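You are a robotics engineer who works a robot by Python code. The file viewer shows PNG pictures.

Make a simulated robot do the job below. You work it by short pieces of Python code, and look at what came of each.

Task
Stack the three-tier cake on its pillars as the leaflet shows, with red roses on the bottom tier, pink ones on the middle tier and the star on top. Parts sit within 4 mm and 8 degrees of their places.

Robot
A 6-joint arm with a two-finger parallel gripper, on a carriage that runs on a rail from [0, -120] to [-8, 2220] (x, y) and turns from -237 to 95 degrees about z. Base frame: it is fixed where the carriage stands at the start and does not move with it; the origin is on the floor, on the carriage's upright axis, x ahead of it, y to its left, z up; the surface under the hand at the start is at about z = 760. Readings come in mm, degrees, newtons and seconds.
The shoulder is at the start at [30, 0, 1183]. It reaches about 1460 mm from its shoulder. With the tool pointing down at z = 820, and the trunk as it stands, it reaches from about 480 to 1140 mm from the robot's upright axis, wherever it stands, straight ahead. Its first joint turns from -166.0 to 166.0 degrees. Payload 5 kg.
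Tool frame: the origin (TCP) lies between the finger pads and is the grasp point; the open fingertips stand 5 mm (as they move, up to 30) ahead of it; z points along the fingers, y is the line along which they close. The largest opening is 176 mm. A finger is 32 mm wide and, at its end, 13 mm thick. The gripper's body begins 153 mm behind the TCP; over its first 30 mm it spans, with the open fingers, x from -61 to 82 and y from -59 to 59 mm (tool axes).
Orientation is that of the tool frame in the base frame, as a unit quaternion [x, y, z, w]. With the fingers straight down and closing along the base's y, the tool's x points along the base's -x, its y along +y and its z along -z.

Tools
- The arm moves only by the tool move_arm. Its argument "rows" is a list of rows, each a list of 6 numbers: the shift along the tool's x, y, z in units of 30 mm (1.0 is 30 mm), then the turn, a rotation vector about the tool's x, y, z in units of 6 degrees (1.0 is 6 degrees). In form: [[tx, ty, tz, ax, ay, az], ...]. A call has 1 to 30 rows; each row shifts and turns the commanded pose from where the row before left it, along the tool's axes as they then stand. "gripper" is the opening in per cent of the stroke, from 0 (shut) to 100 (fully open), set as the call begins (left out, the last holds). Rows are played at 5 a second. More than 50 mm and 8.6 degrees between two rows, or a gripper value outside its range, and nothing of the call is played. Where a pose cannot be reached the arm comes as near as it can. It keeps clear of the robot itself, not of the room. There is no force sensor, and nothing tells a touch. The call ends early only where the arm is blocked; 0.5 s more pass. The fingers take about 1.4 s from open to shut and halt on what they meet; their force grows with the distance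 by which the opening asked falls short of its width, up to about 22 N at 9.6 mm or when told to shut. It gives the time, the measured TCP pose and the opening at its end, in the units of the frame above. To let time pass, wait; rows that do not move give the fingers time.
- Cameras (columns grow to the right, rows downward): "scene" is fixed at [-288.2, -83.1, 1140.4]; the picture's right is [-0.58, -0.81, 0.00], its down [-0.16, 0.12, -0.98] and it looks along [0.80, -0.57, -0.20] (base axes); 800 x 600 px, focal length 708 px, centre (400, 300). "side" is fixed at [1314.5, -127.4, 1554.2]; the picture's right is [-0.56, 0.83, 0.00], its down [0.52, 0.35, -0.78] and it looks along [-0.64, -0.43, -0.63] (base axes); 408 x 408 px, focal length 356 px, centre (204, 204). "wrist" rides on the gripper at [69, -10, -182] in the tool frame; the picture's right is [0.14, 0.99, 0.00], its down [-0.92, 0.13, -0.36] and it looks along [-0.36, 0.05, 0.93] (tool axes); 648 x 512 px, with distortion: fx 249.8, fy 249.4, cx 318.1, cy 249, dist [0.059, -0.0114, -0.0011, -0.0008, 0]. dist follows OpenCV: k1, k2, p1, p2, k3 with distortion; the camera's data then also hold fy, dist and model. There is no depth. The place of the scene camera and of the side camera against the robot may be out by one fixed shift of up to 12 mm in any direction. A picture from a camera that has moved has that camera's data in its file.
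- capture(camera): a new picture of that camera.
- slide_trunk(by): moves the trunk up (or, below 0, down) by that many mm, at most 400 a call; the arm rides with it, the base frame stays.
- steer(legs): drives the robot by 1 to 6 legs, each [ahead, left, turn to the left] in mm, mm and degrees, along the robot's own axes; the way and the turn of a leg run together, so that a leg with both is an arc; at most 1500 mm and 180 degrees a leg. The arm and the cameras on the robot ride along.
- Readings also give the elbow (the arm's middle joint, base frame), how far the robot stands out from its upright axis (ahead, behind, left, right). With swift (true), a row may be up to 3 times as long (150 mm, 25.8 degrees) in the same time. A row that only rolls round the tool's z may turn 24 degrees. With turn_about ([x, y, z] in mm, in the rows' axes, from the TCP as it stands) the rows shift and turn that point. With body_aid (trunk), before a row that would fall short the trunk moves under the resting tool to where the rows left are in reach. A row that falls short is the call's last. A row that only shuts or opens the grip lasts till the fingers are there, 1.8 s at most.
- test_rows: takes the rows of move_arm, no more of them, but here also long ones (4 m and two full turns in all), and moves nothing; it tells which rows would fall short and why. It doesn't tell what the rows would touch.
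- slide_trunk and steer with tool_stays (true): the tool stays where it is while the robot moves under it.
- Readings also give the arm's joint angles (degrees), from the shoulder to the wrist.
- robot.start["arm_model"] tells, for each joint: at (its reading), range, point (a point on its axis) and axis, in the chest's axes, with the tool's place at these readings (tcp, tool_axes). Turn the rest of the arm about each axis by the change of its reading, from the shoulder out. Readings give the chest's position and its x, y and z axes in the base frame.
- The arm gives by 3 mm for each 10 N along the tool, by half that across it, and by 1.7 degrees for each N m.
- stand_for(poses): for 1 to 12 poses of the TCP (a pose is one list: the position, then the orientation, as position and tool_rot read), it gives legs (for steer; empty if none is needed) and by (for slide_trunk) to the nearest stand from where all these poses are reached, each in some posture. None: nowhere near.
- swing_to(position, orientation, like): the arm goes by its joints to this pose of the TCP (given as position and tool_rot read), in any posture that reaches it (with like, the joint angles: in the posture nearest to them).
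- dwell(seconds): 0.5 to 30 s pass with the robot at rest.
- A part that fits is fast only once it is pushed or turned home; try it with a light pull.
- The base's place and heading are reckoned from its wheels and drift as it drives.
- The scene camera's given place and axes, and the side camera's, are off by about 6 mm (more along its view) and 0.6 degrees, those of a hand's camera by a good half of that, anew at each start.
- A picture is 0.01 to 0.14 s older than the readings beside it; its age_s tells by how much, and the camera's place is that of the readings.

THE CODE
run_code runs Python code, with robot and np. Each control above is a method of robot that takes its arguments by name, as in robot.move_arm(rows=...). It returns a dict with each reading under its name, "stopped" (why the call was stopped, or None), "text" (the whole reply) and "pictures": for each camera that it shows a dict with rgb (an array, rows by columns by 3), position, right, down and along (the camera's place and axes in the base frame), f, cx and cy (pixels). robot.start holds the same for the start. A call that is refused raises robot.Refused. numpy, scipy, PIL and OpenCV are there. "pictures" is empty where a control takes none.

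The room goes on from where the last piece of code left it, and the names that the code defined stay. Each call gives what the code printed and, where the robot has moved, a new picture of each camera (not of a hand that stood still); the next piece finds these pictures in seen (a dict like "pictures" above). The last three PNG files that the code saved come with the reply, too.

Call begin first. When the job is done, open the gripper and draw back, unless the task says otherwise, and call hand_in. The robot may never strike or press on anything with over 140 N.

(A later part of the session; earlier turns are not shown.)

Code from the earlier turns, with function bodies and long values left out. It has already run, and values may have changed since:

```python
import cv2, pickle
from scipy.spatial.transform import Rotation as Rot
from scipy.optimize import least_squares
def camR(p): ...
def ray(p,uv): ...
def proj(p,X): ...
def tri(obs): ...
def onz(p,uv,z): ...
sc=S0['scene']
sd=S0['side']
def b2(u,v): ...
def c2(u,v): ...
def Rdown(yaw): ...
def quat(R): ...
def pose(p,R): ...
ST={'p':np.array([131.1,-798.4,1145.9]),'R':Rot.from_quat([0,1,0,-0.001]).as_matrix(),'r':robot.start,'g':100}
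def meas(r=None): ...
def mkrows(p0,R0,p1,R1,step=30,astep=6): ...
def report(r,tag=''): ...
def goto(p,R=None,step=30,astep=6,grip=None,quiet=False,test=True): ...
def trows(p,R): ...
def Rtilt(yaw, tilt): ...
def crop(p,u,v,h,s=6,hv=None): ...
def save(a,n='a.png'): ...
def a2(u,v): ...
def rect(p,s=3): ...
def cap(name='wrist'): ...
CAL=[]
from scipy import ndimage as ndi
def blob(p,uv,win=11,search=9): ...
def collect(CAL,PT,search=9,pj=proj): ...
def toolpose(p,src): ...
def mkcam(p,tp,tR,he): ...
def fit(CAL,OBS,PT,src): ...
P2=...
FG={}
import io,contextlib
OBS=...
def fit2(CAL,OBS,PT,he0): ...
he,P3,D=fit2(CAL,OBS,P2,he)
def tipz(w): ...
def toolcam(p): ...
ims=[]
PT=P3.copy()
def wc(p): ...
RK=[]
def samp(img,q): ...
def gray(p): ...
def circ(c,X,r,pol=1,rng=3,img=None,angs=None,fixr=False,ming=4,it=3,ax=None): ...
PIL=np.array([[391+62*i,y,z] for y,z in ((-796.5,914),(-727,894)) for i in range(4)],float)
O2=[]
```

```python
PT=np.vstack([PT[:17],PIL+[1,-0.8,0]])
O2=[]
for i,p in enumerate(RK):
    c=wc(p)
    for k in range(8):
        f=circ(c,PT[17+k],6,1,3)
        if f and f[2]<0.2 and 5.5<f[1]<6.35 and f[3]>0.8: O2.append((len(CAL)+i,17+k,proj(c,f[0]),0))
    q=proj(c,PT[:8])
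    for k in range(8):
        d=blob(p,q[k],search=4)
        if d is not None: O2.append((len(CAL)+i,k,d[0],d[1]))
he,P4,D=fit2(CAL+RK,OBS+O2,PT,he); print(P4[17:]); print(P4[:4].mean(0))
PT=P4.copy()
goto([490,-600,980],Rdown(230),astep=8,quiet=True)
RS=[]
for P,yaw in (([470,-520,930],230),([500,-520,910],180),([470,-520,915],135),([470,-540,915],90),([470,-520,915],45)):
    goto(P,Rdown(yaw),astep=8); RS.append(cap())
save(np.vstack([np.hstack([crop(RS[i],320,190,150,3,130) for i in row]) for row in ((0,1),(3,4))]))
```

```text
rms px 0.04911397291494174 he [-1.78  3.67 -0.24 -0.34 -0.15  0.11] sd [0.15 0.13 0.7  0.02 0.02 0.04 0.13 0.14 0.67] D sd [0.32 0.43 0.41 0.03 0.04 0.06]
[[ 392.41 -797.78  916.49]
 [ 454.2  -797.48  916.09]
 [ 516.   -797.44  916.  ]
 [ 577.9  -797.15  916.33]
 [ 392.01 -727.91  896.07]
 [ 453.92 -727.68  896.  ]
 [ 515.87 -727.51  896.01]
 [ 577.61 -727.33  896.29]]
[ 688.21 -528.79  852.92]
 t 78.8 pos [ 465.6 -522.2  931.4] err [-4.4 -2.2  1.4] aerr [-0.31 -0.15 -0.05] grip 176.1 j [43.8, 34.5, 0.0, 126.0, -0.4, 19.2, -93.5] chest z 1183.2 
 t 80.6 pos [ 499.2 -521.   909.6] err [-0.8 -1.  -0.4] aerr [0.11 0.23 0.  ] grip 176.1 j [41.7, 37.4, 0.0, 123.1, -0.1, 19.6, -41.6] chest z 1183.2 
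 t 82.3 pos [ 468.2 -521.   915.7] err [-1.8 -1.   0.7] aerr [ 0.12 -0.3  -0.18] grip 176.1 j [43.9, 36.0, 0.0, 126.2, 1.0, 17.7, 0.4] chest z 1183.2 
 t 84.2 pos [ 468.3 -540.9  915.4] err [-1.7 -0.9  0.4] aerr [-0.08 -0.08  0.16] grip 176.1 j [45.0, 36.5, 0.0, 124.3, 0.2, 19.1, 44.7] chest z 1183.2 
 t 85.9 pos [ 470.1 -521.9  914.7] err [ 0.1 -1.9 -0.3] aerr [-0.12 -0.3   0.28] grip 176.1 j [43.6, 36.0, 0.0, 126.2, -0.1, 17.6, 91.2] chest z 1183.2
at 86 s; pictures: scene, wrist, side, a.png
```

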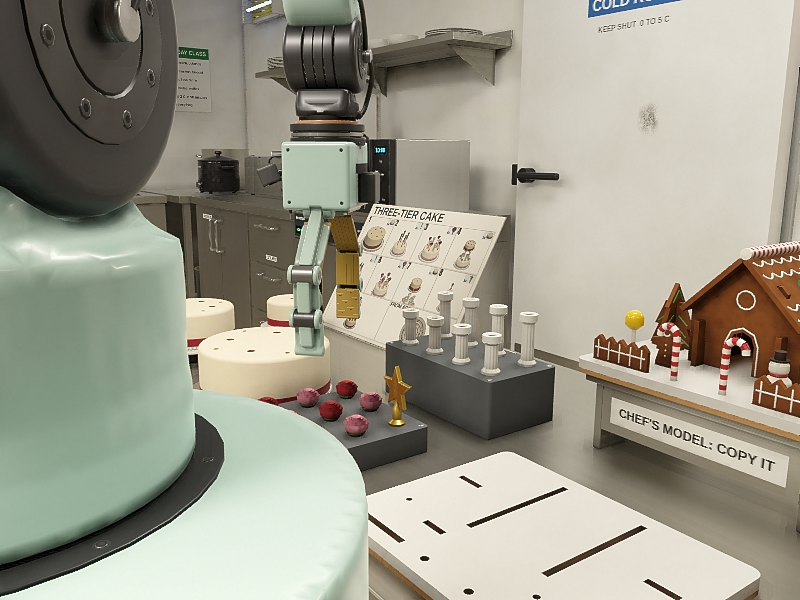

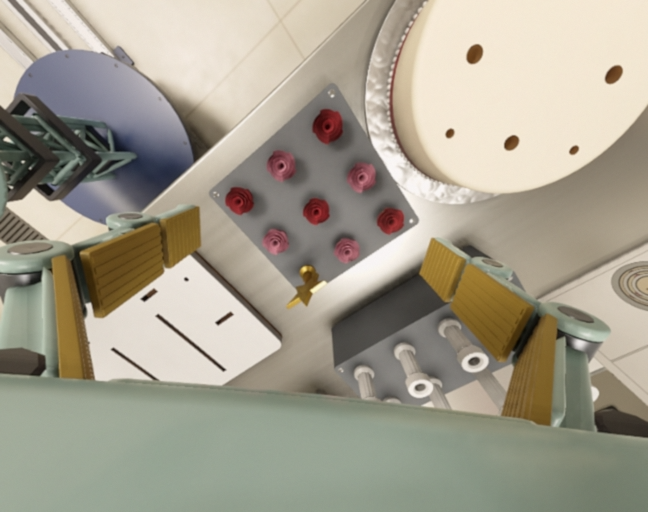

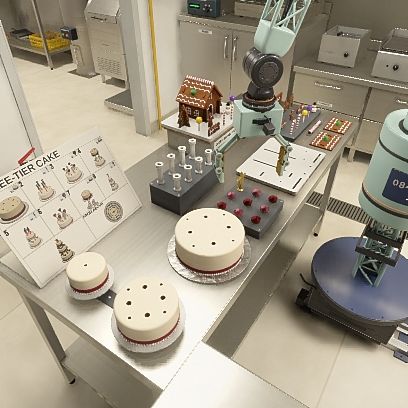

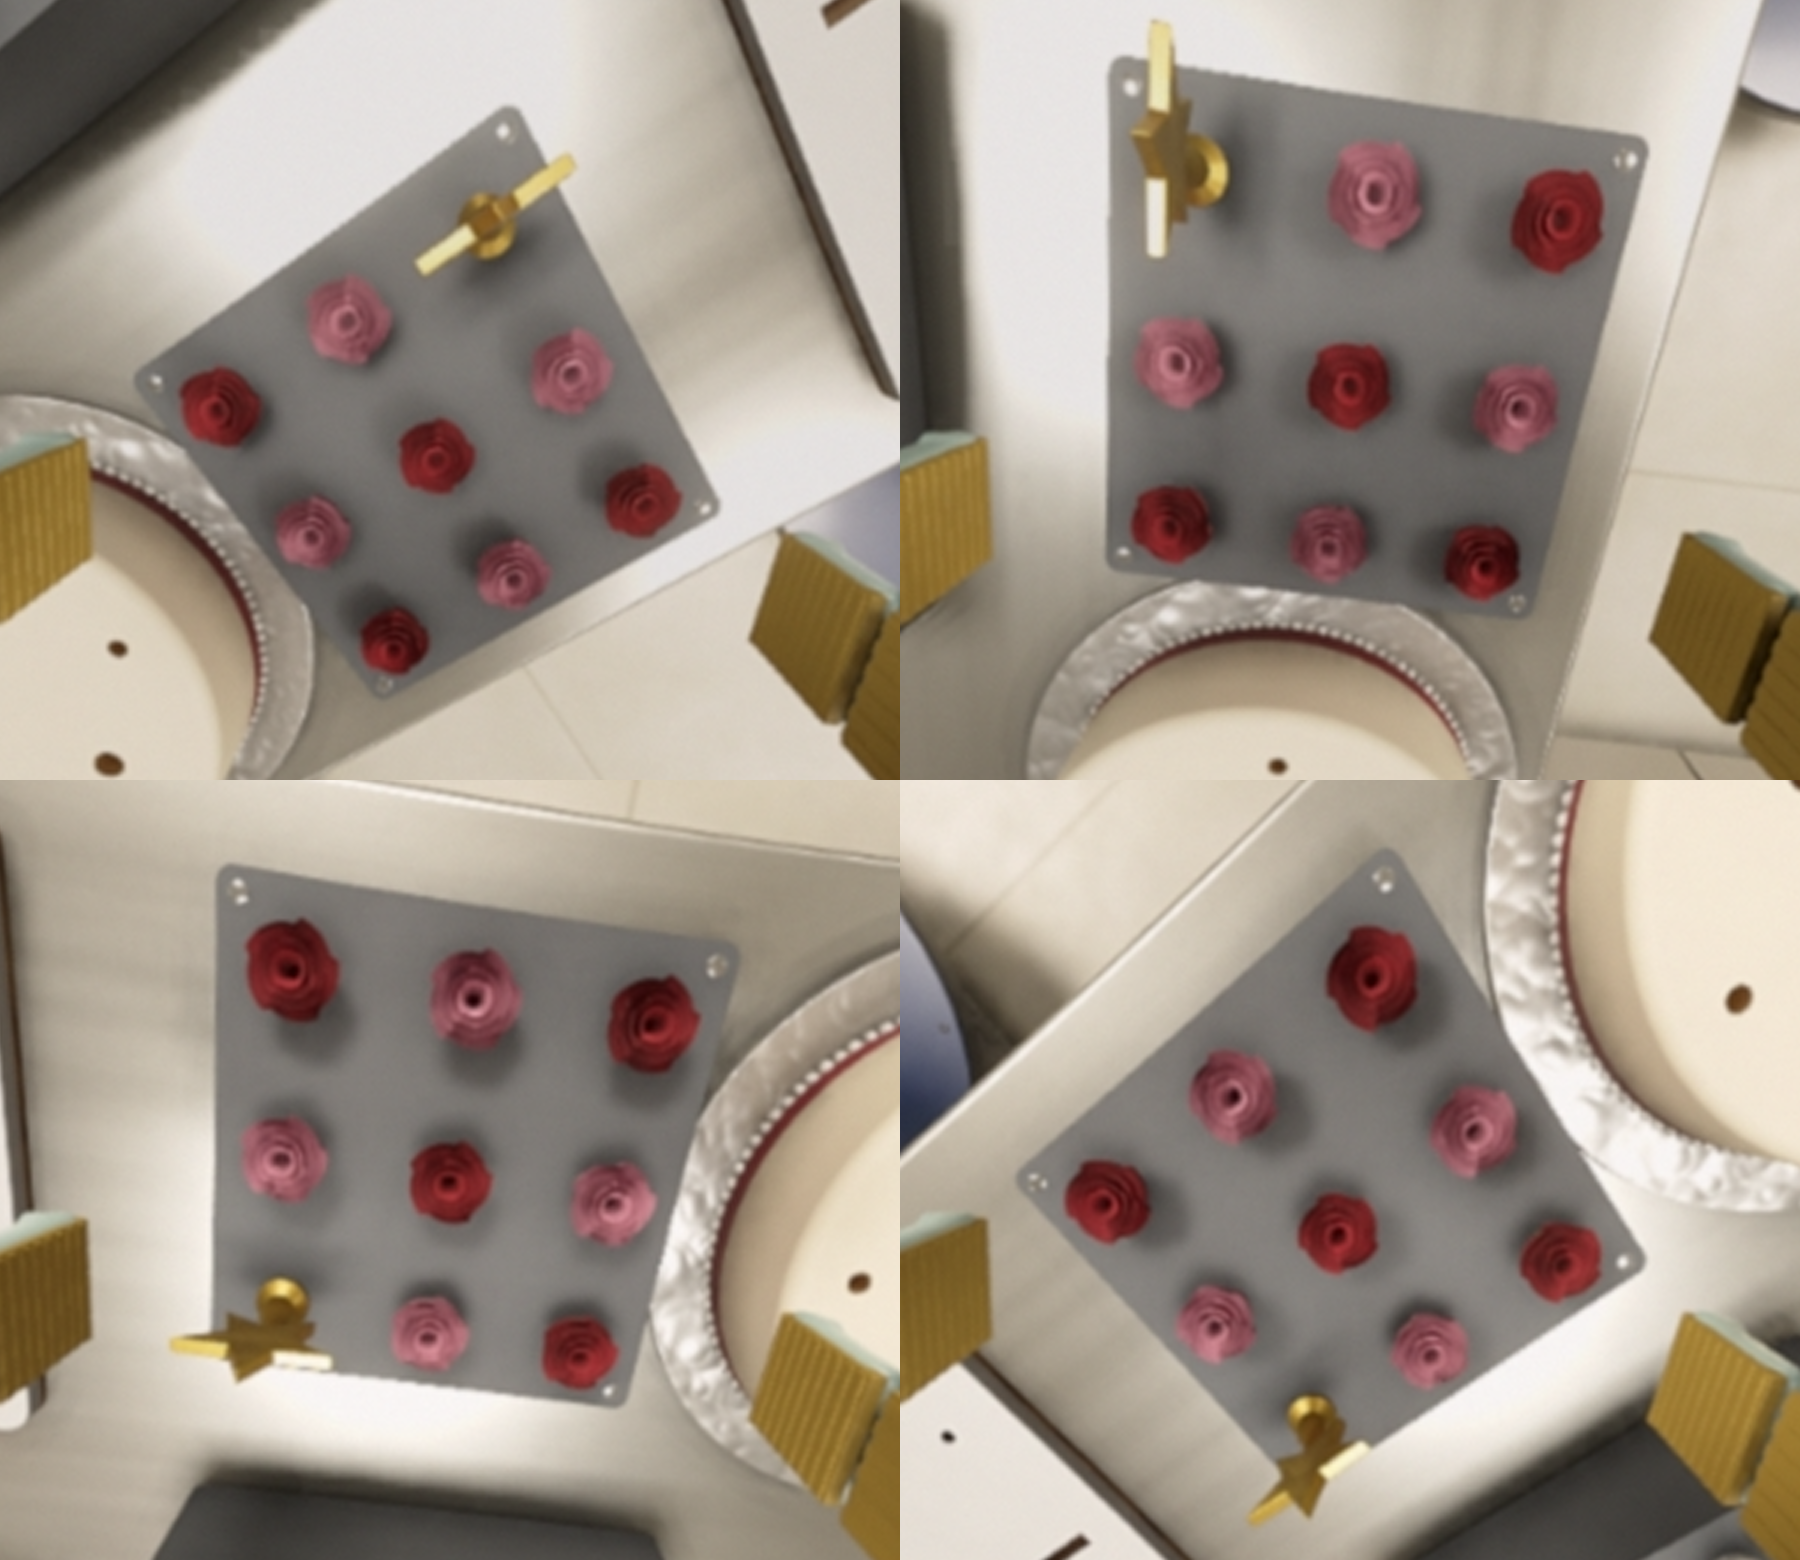

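```python
ROS=np.array([[409+62*i,-459-62*j,818] for j in range(3) for i in range(3)],float)  # index 6 is the star
def rosecen(c,X):
    rgb=c['rgb'].astype(float); red=(rgb[...,0]-rgb[...,1])/(rgb.sum(2)+30)
    u,v=proj(c,X); u=int(u);v=int(v)
    if not(30<u<618 and 30<v<370): return None
    m=red[v-26:v+27,u-26:u+27]>0.09; lab,n=ndi.label(ndi.binary_fill_holes(m))
    if lab[26,26]==0: return None
    yy,xx=np.nonzero(lab==lab[26,26]); return np.array([xx.mean()+u-26,yy.mean()+v-26]),len(xx)
for k in range(9):
    if k==6: continue
    ob=[(wc(p),rosecen(wc(p),ROS[k]-[0,0,8])) for p in RS]; ob=[(c,o[0]) for c,o in ob if o]
    X,e=tri(ob); print(k,X,np.abs(e).max()); ROS[k]=X
O3=[]
for i,p in enumerate(RS):
    c=wc(p); s=''
    for k in range(9):
        if k==6: continue
        f=circ(c,ROS[k]+[0,0,11],2.3,1,1.6,img=p['rgb'][...,0].astype(float),ming=3)
        if f: s+=f' {k}:{np.round(f[0][:2]-ROS[k][:2],1)} r{f[1]:.1f} e{f[2]:.2f}'
        if f and f[2]<0.15 and f[3]>0.7: O3.append((len(CAL)+len(RK)+i,25+k,proj(c,f[0]),0))
    q=proj(c,PT[:8])
    for k in range(8):
        d=blob(p,q[k],search=4)
        if d is not None: O3.append((len(CAL)+len(RK)+i,k,d[0],d[1]))
    print(i,s)
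PT=np.vstack([PT[:25],ROS+[0,0,11]])
he,P5,D=fit2(CAL+RK+RS,OBS+O2+O3,PT,he); print(P5[25:]); print(P5[:4].mean(0))
```

```text
0 [ 407.45 -457.95  809.05] 1.2
1 [ 470.52 -457.64  808.24] 1.0
2 [ 533.4  -457.55  808.36] 0.9
3 [ 407.72 -520.54  808.59] 1.4
4 [ 470.66 -520.36  809.87] 1.0
5 [ 533.64 -520.17  808.15] 1.1
7 [ 470.93 -582.95  808.19] 1.1
8 [ 533.8  -582.8   808.23] 0.8
0  0:[-0.3 -1.3] r2.6 e0.15 1:[-2.  -1.1] r3.1 e0.10 2:[-2.7 -0.6] r3.0 e0.07 3:[-1.  -0.4] r3.3 e0.14 4:[-2.4 -0.8] r3.0 e0.05 5:[-3.3 -0.2] r2.8 e0.15 7:[-2.4  0.3] r3.1 e0.19 8:[-3.3  0.4] r2.6 e0.17
1  0:[ 1.2 -0.7] r3.3 e0.13 1:[-0.3 -0.5] r3.2 e0.10 2:[-1.5 -0.6] r2.5 e0.19 3:[1.7 0.1] r2.7 e0.13 4:[-1.1  0.1] r2.5 e0.17 5:[-1.4  0.2] r2.7 e0.08 7:[-0.4  1.5] r2.8 e0.26 8:[-1.6  1.5] r2.7 e0.15
2  0:[ 1.5 -0.5] r2.4 e0.18 1:[0.2 0.2] r3.1 e0.11 2:[-1.3 -0.2] r2.6 e0.08 3:[0.9 2. ] r2.0 e0.19 4:[-0.3  1.1] r2.8 e0.15 5:[-1.  1.] r2.7 e0.10 7:[-0.2  1.5] r2.8 e0.20 8:[-1.1  1.5] r2.7 e0.09
3  0:[ 0.3 -0.3] r3.1 e0.12 1:[-1.6 -1.2] r2.2 e0.12 2:[-2.6 -0.4] r3.1 e0.21 3:[0.5 0.8] r2.8 e0.16 4:[-1.5  1. ] r2.7 e0.10 5:[-2.7  0.9] r2.7 e0.11 7:[-1.4  1.8] r2.6 e0.31 8:[-2.5  1.8] r2.5 e0.11
4  0:[ 2.8 -1.1] r2.9 e0.15 1:[ 1. -1.] r3.1 e0.23 2:[-1.  -1.1] r2.3 e0.11 3:[3.1 0.2] r2.7 e0.14 4:[1.4 0.6] r2.9 e0.13 5:[-0.2  0.3] r3.0 e0.10 7:[1.3 1.5] r2.8 e0.18 8:[-0.3  1.8] r2.6 e0.15
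rms px 0.06468267846161643 he [-1.82  3.59 -0.17 -0.34 -0.15  0.09] sd [0.14 0.13 0.7  0.02 0.02 0.04 0.12 0.12 0.66] D sd [0.49 0.43 0.41 0.02 0.04 0.06]
[[ 408.27 -458.16  818.79]
 [ 469.76 -458.26  819.88]
 [ 530.95 -458.12  820.68]
 [ 408.58 -520.18  817.51]
 [ 470.17 -519.86  817.76]
 [ 532.13 -519.52  818.13]
 [ 409.   -583.    829.  ]
 [ 470.93 -582.95  819.19]
 [ 532.3  -581.41  817.92]]
[ 688.2  -528.87  852.94]
at 86 s; pictures: none, as the robot has not moved
```

```python
PT=P5.copy()
ROS=np.array([[470.3+61.9*(i-1)+0.2*(j-1),-519.8-61.9*(j-1)+0.2*(i-1),818] for j in range(3) for i in range(3)],float)
def smallblob(p,uv,hu=7,hv=4):
    b=p['rgb'][...,2].astype(float); u,v=int(round(uv[0])),int(round(uv[1])); s=b[v-hv:v+hv+1,u-hu:u+hu+1]
    bg=np.percentile(s,60); w=np.clip(bg*0.9-s,0,None); yy,xx=np.mgrid[-hv:hv+1,-hu:hu+1]
    return np.array([u+(w*xx).sum()/w.sum(),v+(w*yy).sum()/w.sum()])
def regcam(p,ids,extra,hu,hv):
    shift=np.array([5.5,3.7,8.3])
    uv=[smallblob(p,proj(p,PT[k]+shift)-0.5,hu,hv) for k in ids]; X=[PT[k] for k in ids]
    for x,u in extra: X.append(x); uv.append(u)
    X=np.array(X);uv=np.array(uv)
    def mk(x):
        q=dict(p); q['position']=p['position']+x[:3]; q['right'],q['down'],q['along']=(Rot.from_rotvec(np.radians(x[3:])).as_matrix()@camR(p)).T; return q
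    s=least_squares(lambda x: np.r_[(proj(mk(x),X)-uv).ravel()/0.25,x[:3]/10,x[3:]/0.6],np.zeros(6),loss='soft_l1')
    print(s.x,np.abs(s.fun[:-6]*0.25).max(),(s.fun[:-6]*0.25).std()); return mk(s.x)
bb=lambda u,v:(130+(u+.5)/3.5-.5,270+(v+.5)/3.5-.5); cc=lambda u,v:((u+.5)/3-.5,(v+.5)/3-.5)
dz=np.array([0,0,1.5])
SC=regcam(sc,[0,1,2,3,4,6,7,8,9,10,11,16],[(PT[21]+dz,bb(1267,227)),(PT[17]+dz,bb(1397,154)),(PT[22]+dz,bb(1162,196)),(PT[23]+dz,bb(1069,167))],7,3)
SD=regcam(sd,[0,1,2,3,4,5,6,7,8,9,10,11,12,13,15,16],[(PT[21],cc(625,453)),(PT[17],cc(577,422)),(PT[24],cc(530,527)),(PT[20],cc(478,492))],4,4)
def fixcam(p,ref):
    q=dict(ref); q['rgb']=p['rgb']; q.pop('g',None); return q
def sideview(c,X,hw,z0,z1,s=8,grid=True):
    # picture rectified onto the upright plane through X that faces the camera
    X=np.array(X,float); d=X-c['position']; d[2]=0; d/=np.linalg.norm(d); e=np.array([d[1],-d[0],0])
    uu,zz=np.meshgrid(np.arange(-hw*s,hw*s)/s,np.arange(z1*s,z0*s,-1)/s)
    P=X*[1,1,0]+uu[...,None]*e+zz[...,None]*[0,0,1]
    q=proj(c,P.reshape(-1,3)).reshape(*uu.shape,2).astype(np.float32)
    im=cv2.remap(c['rgb'],q[...,0],q[...,1],cv2.INTER_CUBIC)
    if grid:
        for z in range(int(np.ceil(z0/10)*10),int(z1),10):
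            y=int((z1-z)*s); cv2.line(im,(0,y),(14,y),(255,0,0),1); cv2.putText(im,str(z),(16,y+4),0,0.4,(255,0,0),1)
            for u in range(-int(hw//10)*10,int(hw)+1,10): cv2.circle(im,(int((u+hw)*s),y),2 if u==0 else 1,(0,0,255),-1)
    return im
save(np.hstack([sideview(SC,X,35,770,930,7) for X in (PT[17],PT[21],ROS[0],ROS[6])]))
save(np.hstack([sideview(SC,PT[8:12].mean(0),110,740,890,4),sideview(SC,PT[16],80,740,890,4)]),'b.png')
```

```text
[-5.74 -1.69 -4.17 -0.23  0.36 -0.02] 1.6880802629884215 0.3493258524554086
[-5.92 -3.72 -4.32  0.23 -0.12  0.06] 2.229852070146819 0.5165939973178846
at 86 s; pictures: a.png, b.png
```

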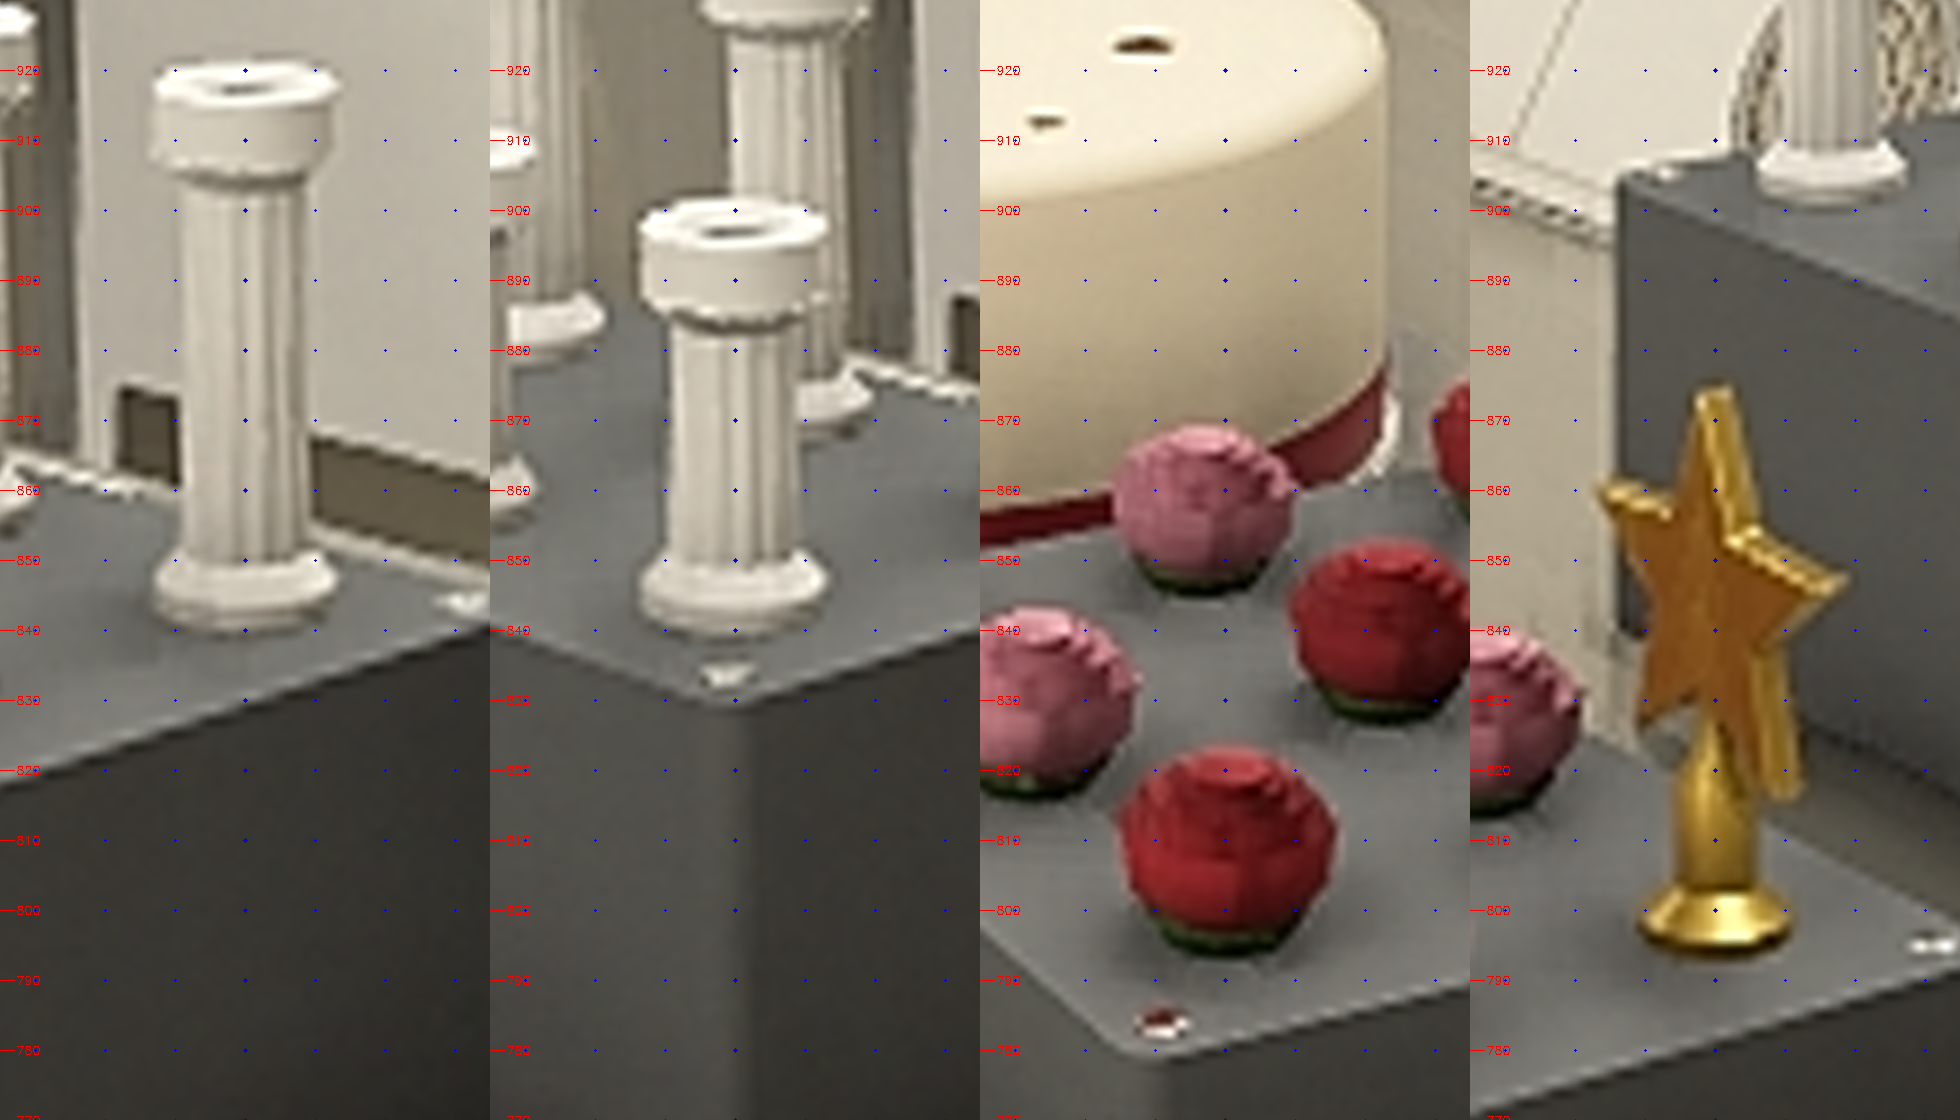

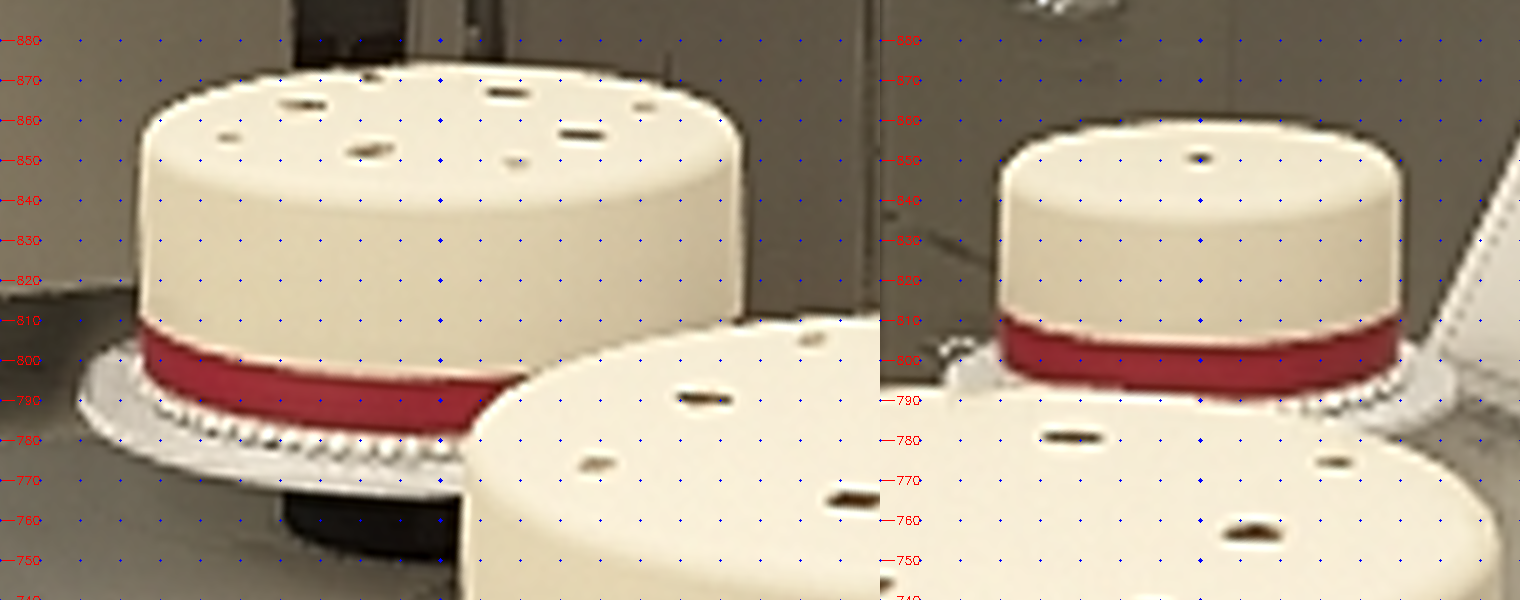

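```python
LM={k:('hole',PT[k].copy()) for k in range(17)}
LM.update({17+k:('sock',PT[17+k].copy()) for k in range(8)})
LM.update({25+k:('rose',PT[25+k].copy()) for k in range(9) if k!=6})
def detect(p,c,kind,X):
    q=proj(c,X)
    if not(12<q[0]<636 and 12<q[1]<385) or (np.array(X)-c['position'])@c['along']<50: return None
    if kind=='hole':
        d=blob(p,q,win=9,search=4); return None if d is None else (d[0],0.08)
    if kind=='sock':
        f=circ(c,X,6,1,2.6)
        if f and f[2]<0.2 and 5.5<f[1]<6.35 and f[3]>0.8: return proj(c,f[0]),0.15
    if kind=='rose':
        f=circ(c,X,2.7,1,1.8,img=p['rgb'][...,0].astype(float),ming=3)
        if f and f[2]<0.16 and f[3]>0.7 and 2.3<f[1]<3.3: return proj(c,f[0]),0.35
def locate(p,ids=None):
    tp,tR=toolpose(p,'avg'); c=mkcam(p,tp,tR,he); ob=[]
    for k,(kind,X) in LM.items():
        if ids is not None and k not in ids: continue
        d=detect(p,c,kind,X)
        if d is not None and np.linalg.norm(proj(c,X)-d[0])<3.5: ob.append((k,X,*d))
    P=lambda x:(tp+x[:3],Rot.from_rotvec(np.radians(x[3:])).as_matrix()@tR)
    x=np.zeros(6); rms=0
    if ob:
        X=np.array([o[1] for o in ob]);U=np.array([o[2] for o in ob]);S=np.array([o[3] for o in ob])[:,None]
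        s=least_squares(lambda x:np.r_[((proj(mkcam(p,*P(x),he),X).reshape(-1,2)-U)/S).ravel(),x[:3]/0.6,x[3:]/0.07],x,loss='soft_l1',f_scale=1.5); x=s.x
        rms=np.sqrt(np.mean((s.fun[:-6].reshape(-1,2)*S)**2))
    p['P'],p['Q']=P(x); p['cam']=mkcam(p,*P(x),he); p['info']=f'lm {[o[0] for o in ob]} rms {rms:.2f} dx {x[:3]}'
    return p
def look(ids=None):
    p=locate(cap(),ids); ST['last']=p; return p
def rv(Ra,Rb): return np.degrees(Rot.from_matrix(Ra@Rb.T).as_rotvec())
def nudge(dp,da=(0,0,0),step=30,**kw):
    return goto(ST['p']+dp,Rot.from_rotvec(np.radians(da)).as_matrix()@ST['R'],step=step,quiet=True,**kw)
def servo(P,R,ids=None,tol=0.35,atol=0.2,n=5,pt=np.zeros(3),ztol=1.0,gain=0.8):
    # bring the tool-frame point pt to P, and the tool to R, by the pictures
    P=np.array(P,float)
    for i in range(n+1):
        p=look(ids); e=P-(p['P']+p['Q']@pt); a=rv(R,p['Q'])
        print('  servo e',e,'a',a,p['info'])
        if (np.hypot(*e[:2])<tol and abs(e[2])<ztol and np.abs(a[:2]).max()<atol and abs(a[2])<2*atol) or i==n: return p
        if np.abs(a).max()<atol*0.7: a=a*0
        a=a*gain; e=e*gain-np.cross(np.radians(a),p['Q']@pt)
        nudge(e,a)
def grip(w,n=2):
    r=robot.move_arm(rows=[[0]*6]*n,gripper=float(w/176*100)); ST['r']=r; print('grip',r['grip_width'],r['position'],r['stopped']); return r
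goto([470,-560,980],Rdown(90),astep=8,grip=44/1.76,quiet=True)
X=PT[20].copy()
goto([X[0],X[1],965],Rdown(90))
p=servo([X[0],X[1],965],Rdown(90))
```

```text
t 90.0 pos [ 574.8 -798.7  964.9] err [-3.17 -1.48 -0.1 ] aerr [ 0.32  0.16 -0.08] grip 44.4 j [51.9, 47.8, 0.0, 85.1, 0.1, 47.3, 38.1] chest z 1183.2 
  servo e [ 1.84  1.26 -0.72] a [-0.27 -0.09  0.09] lm [6, 17, 18, 21, 22, 23, 24] rms 0.09 dx [0.64 0.61 0.15]
  servo e [-0.24  0.62 -0.01] a [-0.01 -0.03  0.07] lm [6, 17, 18, 21, 22, 23, 24] rms 0.09 dx [-0.61 -0.31 -0.06]
  servo e [ 0.13 -0.9   0.01] a [-0.    0.08  0.08] lm [6, 17, 18, 19, 21, 22, 23, 24] rms 0.10 dx [-0.22  0.11  0.27]
  servo e [-0.16  0.64  0.07] a [-0.03  0.04  0.08] lm [6, 17, 18, 21, 22, 23, 24] rms 0.06 dx [-1.08  0.36 -0.43]
  servo e [-0.23  0.54  0.01] a [0.01 0.03 0.08] lm [6, 17, 18, 21, 22, 23, 24] rms 0.07 dx [-0.98  0.35 -0.39]
  servo e [-0.02 -0.99  0.  ] a [-0.    0.04  0.07] lm [6, 17, 18, 21, 22, 23, 24] rms 0.08 dx [-0.26 -0.36 -0.46]
at 92 s; pictures: scene, wrist, side
```

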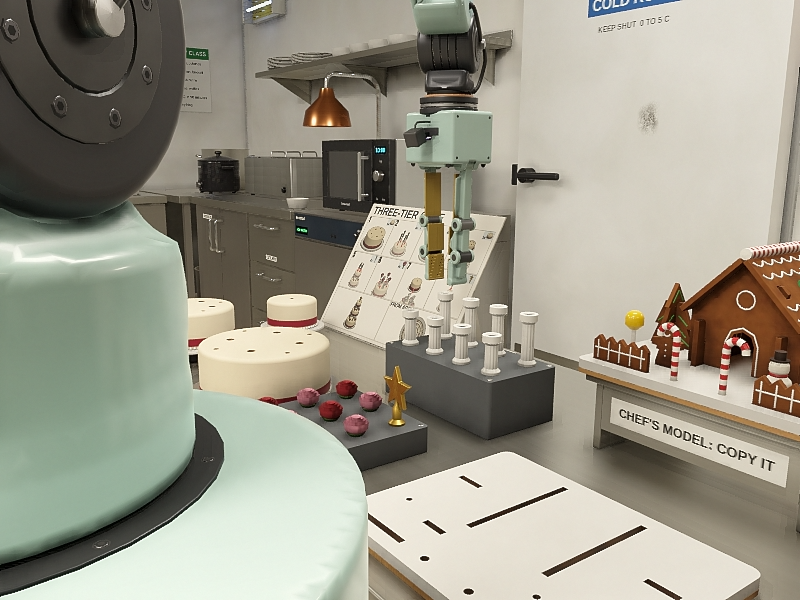

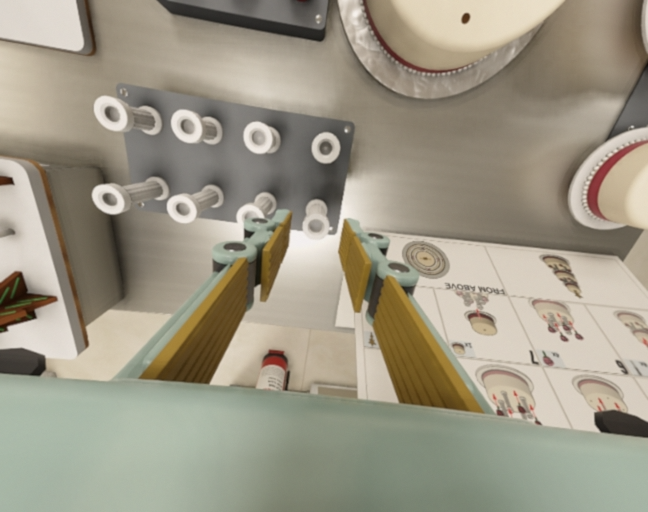

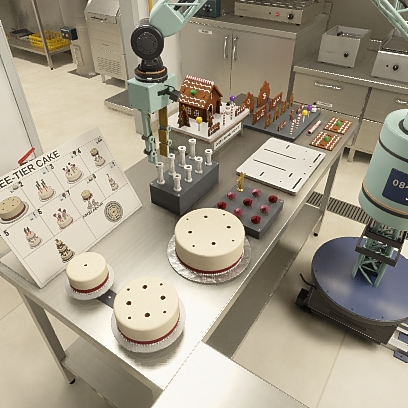

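```python
T=np.array([X[0],X[1],965])
def show(tag):
    p=look(); print(tag,'true-T',p['P']-T,'cmd-T',ST['p']-T,'read-T',np.array(ST['r']['position'])-T,'a',rv(p['Q'],Rdown(90)),ST['r']['chest position'],ST['r']['t'])
show('0')
for i in range(3):
    ST['r']=robot.dwell(seconds=0.5); show('dwell')
for d in (-0.3,-0.3,-0.3,-0.3,-0.3,-0.3,0.3,0.3,0.3,0.3,0.3,0.3):
    nudge([0,d,0]); show(str(d))
```

```text
0 true-T [0.   1.01 0.01] cmd-T [ 1.08  1.73 -0.51] read-T [0.63 1.02 0.3 ] a [-0.   -0.05 -0.07] [-1.1, -102.9, 1183.2] 92.4
dwell true-T [-0.01  0.85 -0.03] cmd-T [ 1.08  1.73 -0.51] read-T [0.63 0.82 0.3 ] a [ 0.03 -0.03 -0.08] [-1.1, -103.1, 1183.2] 92.9
dwell true-T [ 0.04  0.85 -0.01] cmd-T [ 1.08  1.73 -0.51] read-T [0.63 0.82 0.3 ] a [ 0.02 -0.03 -0.08] [-1.1, -103.1, 1183.2] 93.4
dwell true-T [-0.03  0.85 -0.08] cmd-T [ 1.08  1.73 -0.51] read-T [0.63 0.82 0.3 ] a [ 0.03 -0.04 -0.08] [-1.1, -103.1, 1183.2] 93.9
-0.3 true-T [ 0.02  0.87 -0.06] cmd-T [ 1.08  1.43 -0.51] read-T [0.63 0.82 0.3 ] a [ 0.03 -0.02 -0.07] [-1.1, -103.1, 1183.2] 94.1
-0.3 true-T [ 0.18 -0.64  0.08] cmd-T [ 1.08  1.13 -0.51] read-T [-1.47 -1.28  0.3 ] a [ 0.01 -0.06 -0.08] [-1.0, -103.2, 1183.2] 94.6
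-0.3 true-T [ 0.18 -0.5   0.04] cmd-T [ 1.08  0.83 -0.51] read-T [-1.47 -1.18  0.3 ] a [-0.04 -0.06 -0.07] [-1.1, -103.1, 1183.2] 94.8
-0.3 true-T [ 0.2  -0.46  0.09] cmd-T [ 1.08  0.53 -0.51] read-T [-1.47 -1.08  0.4 ] a [-0.05 -0.06 -0.07] [-1.1, -103.1, 1183.2] 95.1
-0.3 true-T [ 0.22 -0.43  0.11] cmd-T [ 1.08  0.23 -0.51] read-T [-1.47 -1.08  0.4 ] a [-0.05 -0.05 -0.07] [-1.1, -103.1, 1183.2] 95.4
-0.3 true-T [ 0.18 -0.46  0.09] cmd-T [ 1.08 -0.07 -0.51] read-T [-1.47 -1.08  0.4 ] a [-0.04 -0.06 -0.07] [-1.1, -103.1, 1183.2] 95.7
0.3 true-T [ 0.22 -0.43  0.09] cmd-T [ 1.08  0.23 -0.51] read-T [-1.47 -1.08  0.4 ] a [-0.04 -0.06 -0.07] [-1.1, -103.1, 1183.2] 96.0
0.3 true-T [ 0.19 -0.45  0.11] cmd-T [ 1.08  0.53 -0.51] read-T [-1.47 -1.08  0.4 ] a [-0.05 -0.06 -0.07] [-1.1, -103.1, 1183.2] 96.3
0.3 true-T [-0.68  0.19  0.01] cmd-T [ 1.08  0.83 -0.51] read-T [ 0.53 -0.08 -0.2 ] a [-0.03 -0.07 -0.07] [-1.2, -103.0, 1183.2] 96.7
0.3 true-T [-0.68  0.09  0.15] cmd-T [ 1.08  1.13 -0.51] read-T [ 0.53 -0.18 -0.1 ] a [-0.03 -0.07 -0.08] [-1.1, -103.0, 1183.2] 97.0
0.3 true-T [-0.07  0.83 -0.13] cmd-T [ 1.08  1.43 -0.51] read-T [ 0.03 -0.48  0.  ] a [ 0.04 -0.05 -0.08] [-1.0, -103.0, 1183.2] 97.5
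0.3 true-T [-0.01  0.88 -0.09] cmd-T [ 1.08  1.73 -0.51] read-T [ 0.03 -0.58  0.1 ] a [ 0.04 -0.03 -0.08] [-1.1, -103.0, 1183.2] 97.8
at 98 s; pictures: scene, wrist, side
```

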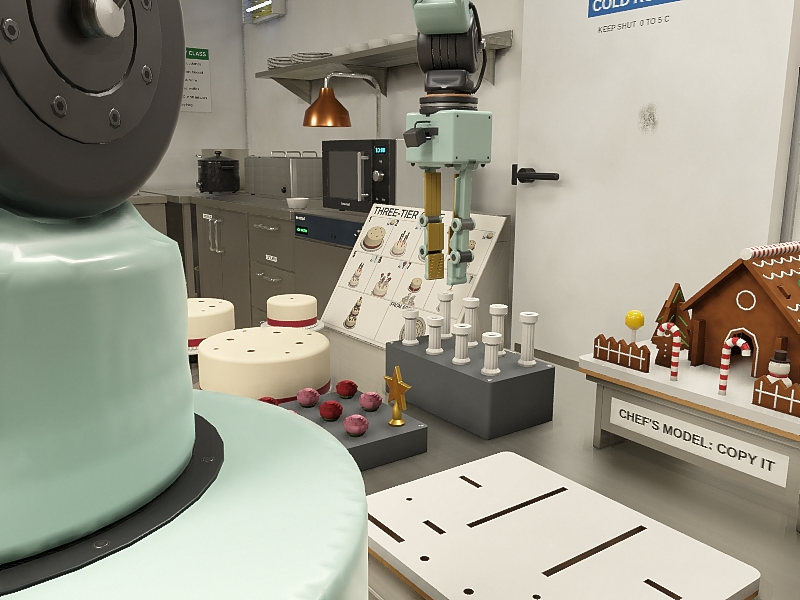

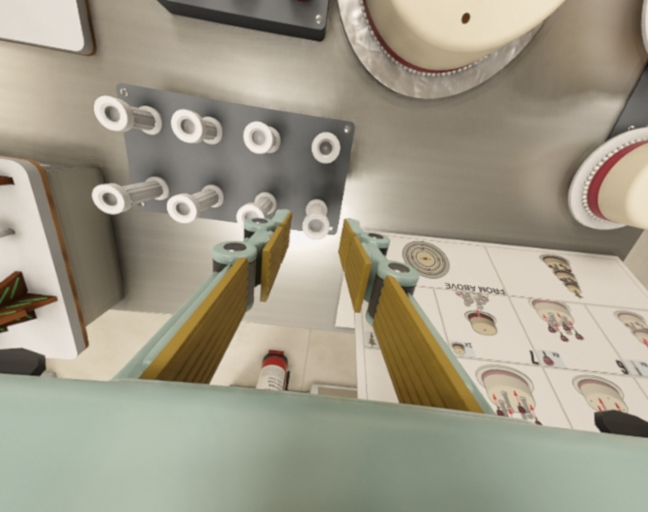

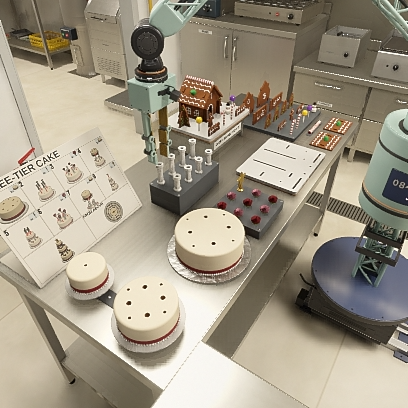

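```python
rng=np.random.default_rng(0)
def servo(P,R,ids=None,tol=0.5,atol=0.2,n=8,pt=np.zeros(3),ztol=1.0,verbose=False):
    P=np.array(P,float)
    for i in range(n+1):
        p=look(ids); e=P-(p['P']+p['Q']@pt); a=rv(R,p['Q'])
        done=(np.hypot(*e[:2])<tol and abs(e[2])<ztol and np.abs(a[:2]).max()<atol and abs(a[2])<2*atol) or i==n
        if verbose or done: print('  servo',i,'e',e,'a',a,p['info'])
        if done: return p
        g=0.9 if np.linalg.norm(e)>1.8 else 0.55
        if np.abs(a).max()<atol*0.7: a=a*0
        a=a*0.7; e=e*g-np.cross(np.radians(a),p['Q']@pt)
        if i>=2: e=e+rng.normal(0,0.15,3)
        nudge(e,a)
nudge([0,0,-42],step=15)
p=servo([X[0],X[1],923],Rdown(90))
def intool(p,Xw): return p['Q'].T@(np.array(Xw)-p['P'])
f=circ(p['cam'],X,6,1,2.6); print(f, intool(p,f[0]))
save(crop(p,320,225,70,8,60))
```

```text
servo 1 e [-0.09  0.05  0.1 ] a [0.03 0.01 0.09] lm [17, 18, 20, 21, 22, 23, 24] rms 0.08 dx [ 0.23  0.41 -0.35]
(array([ 577.95, -797.05,  916.34]), np.float64(6.222578704260052), np.float64(0.17912866336571476), np.float64(1.0)) [ 0.23 -0.11  6.56]
at 99 s; pictures: scene, wrist, side, a.png
```

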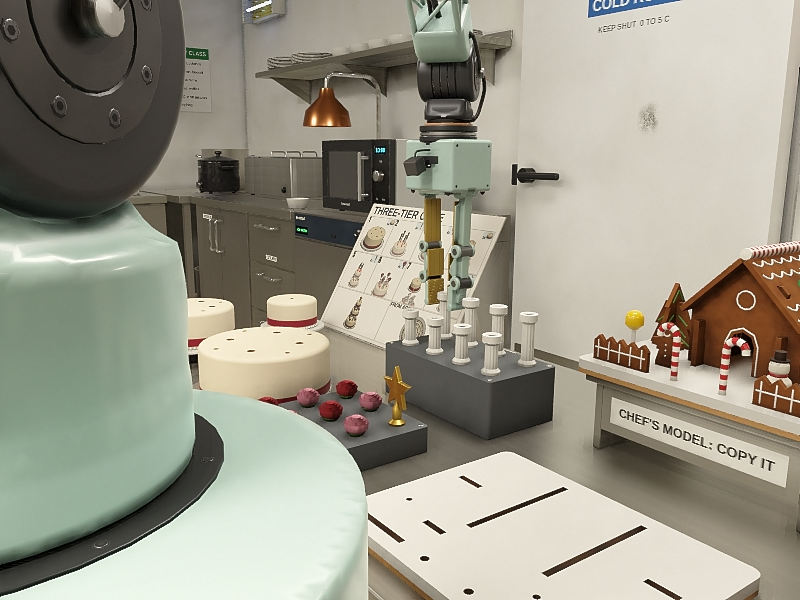

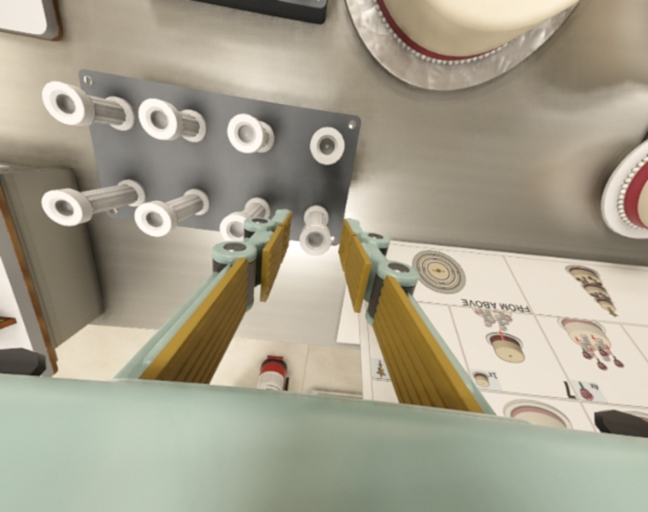

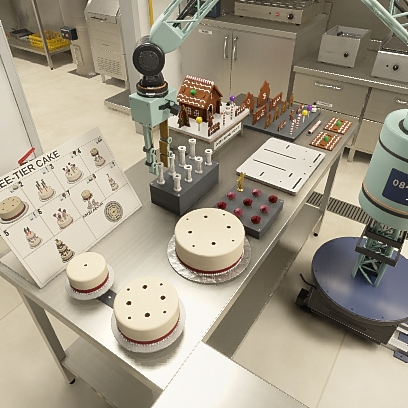

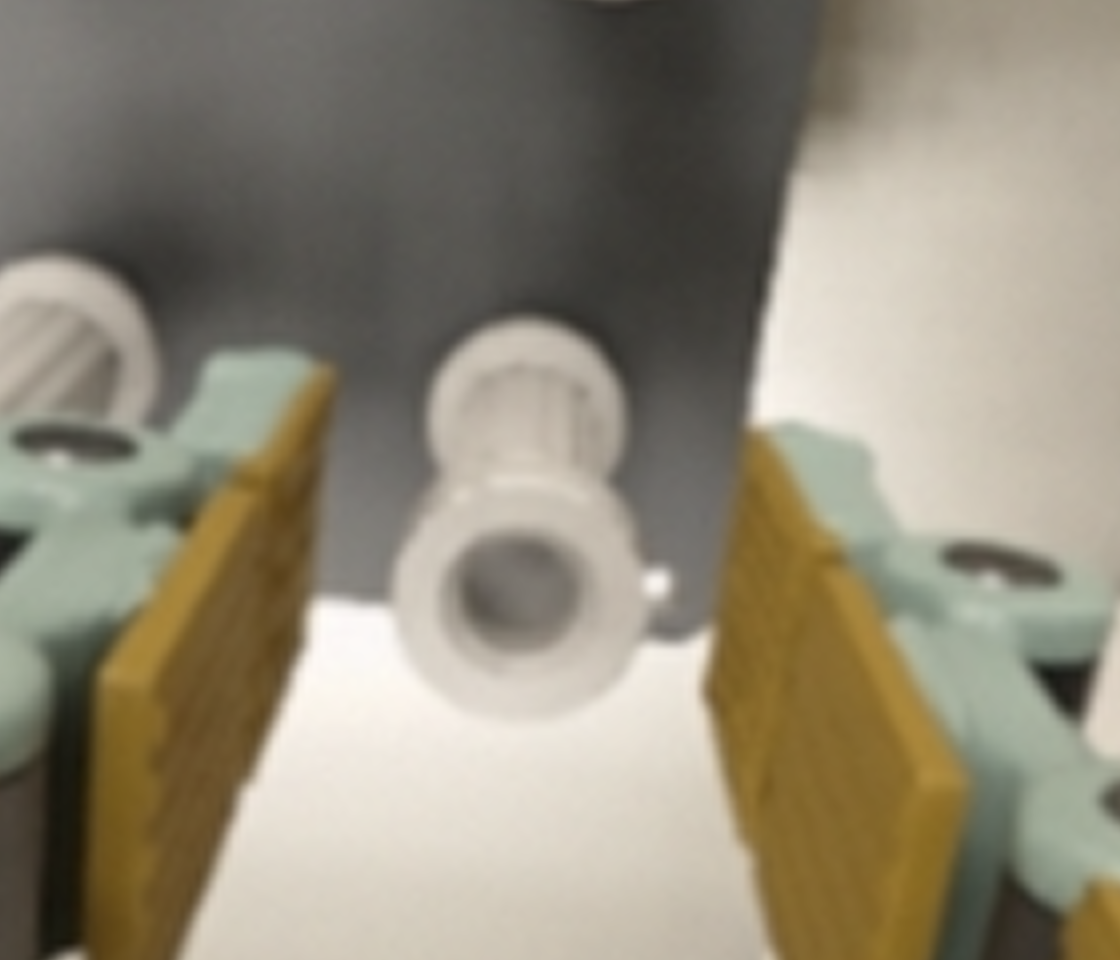

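```python
def inhand_pillar(p,L):
    # socket and foot of the held pillar in the tool frame
    c=toolcam(p)
    s=circ(c,[0,0,6.6],6,1,2.6)
    f=circ(c,[0,0,4.9+L-3],13,0,2.5,angs=np.arange(-80,81,5),fixr=True,ming=1.5)
    return s,f
print(inhand_pillar(p,75))
grip(30); grip(12)
p=look(); print(p['P'],rv(p['Q'],Rdown(90)),inhand_pillar(p,75))
del LM[20]
ims=[crop(p,320,225,50,6,50)]
for dz in (15,35,50):
    nudge([0,0,dz],step=8); p=look(); print(p['P'],rv(p['Q'],Rdown(90)),ST['r']['grip_width'],inhand_pillar(p,75)); ims.append(crop(p,320,225,50,6,50))
save(np.vstack([np.hstack(ims[:2]),np.hstack(ims[2:])]))
s=fixcam(cap('scene'),SC); save(sideview(s,X,50,830,1040,5),'b.png')
```

```text
((array([ 0.21, -0.08,  6.6 ]), np.float64(6.214384163741734), np.float64(0.15074860820213587), np.float64(1.0)), (array([ 0.47, -0.2 , 76.9 ]), 13, np.float64(0.007564782900546518), np.float64(1.0)))
grip 30.3 [578.2, -797.3, 923.8] None
grip 25.8 [578.2, -797.3, 923.8] None
[ 578.1  -797.1   922.64] [-0.05  0.02 -0.07] ((array([ 0.1 , -0.82,  6.6 ]), np.float64(6.6922055897144945), np.float64(0.14520188930542455), np.float64(1.0)), (array([ 0.32, -0.22, 76.9 ]), 13, np.float64(0.01144666692312235), np.float64(1.0)))
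[ 578.05 -797.06  938.43] [-0.05 -0.02 -0.07] 25.8 ((array([ 0.28, -0.68,  6.6 ]), np.float64(6.6424186982049065), np.float64(0.12010683201543015), np.float64(1.0)), (array([ 0.5 , -0.22, 76.9 ]), 13, np.float64(0.08687381208043554), np.float64(1.0)))
[ 577.29 -797.01  973.72] [ 0.   -0.18 -0.08] 25.8 ((array([ 0.49, -0.37,  6.6 ]), np.float64(6.656563056235033), np.float64(0.2587053743465004), np.float64(1.0)), (array([ 0.31, -0.35, 76.9 ]), 13, np.float64(0.08656102027507195), np.float64(1.0)))
[ 578.47 -795.6  1023.2 ] [-0.03 -0.02 -0.03] 25.8 ((array([ 0.56, -0.32,  6.6 ]), np.float64(6.738662159810129), np.float64(0.19440068733922677), np.float64(1.0)), (array([ 0.16, -0.27, 76.9 ]), 13, np.float64(0.13035532928000393), np.float64(1.0)))
at 105 s; pictures: scene, wrist, side, a.png, b.png
```

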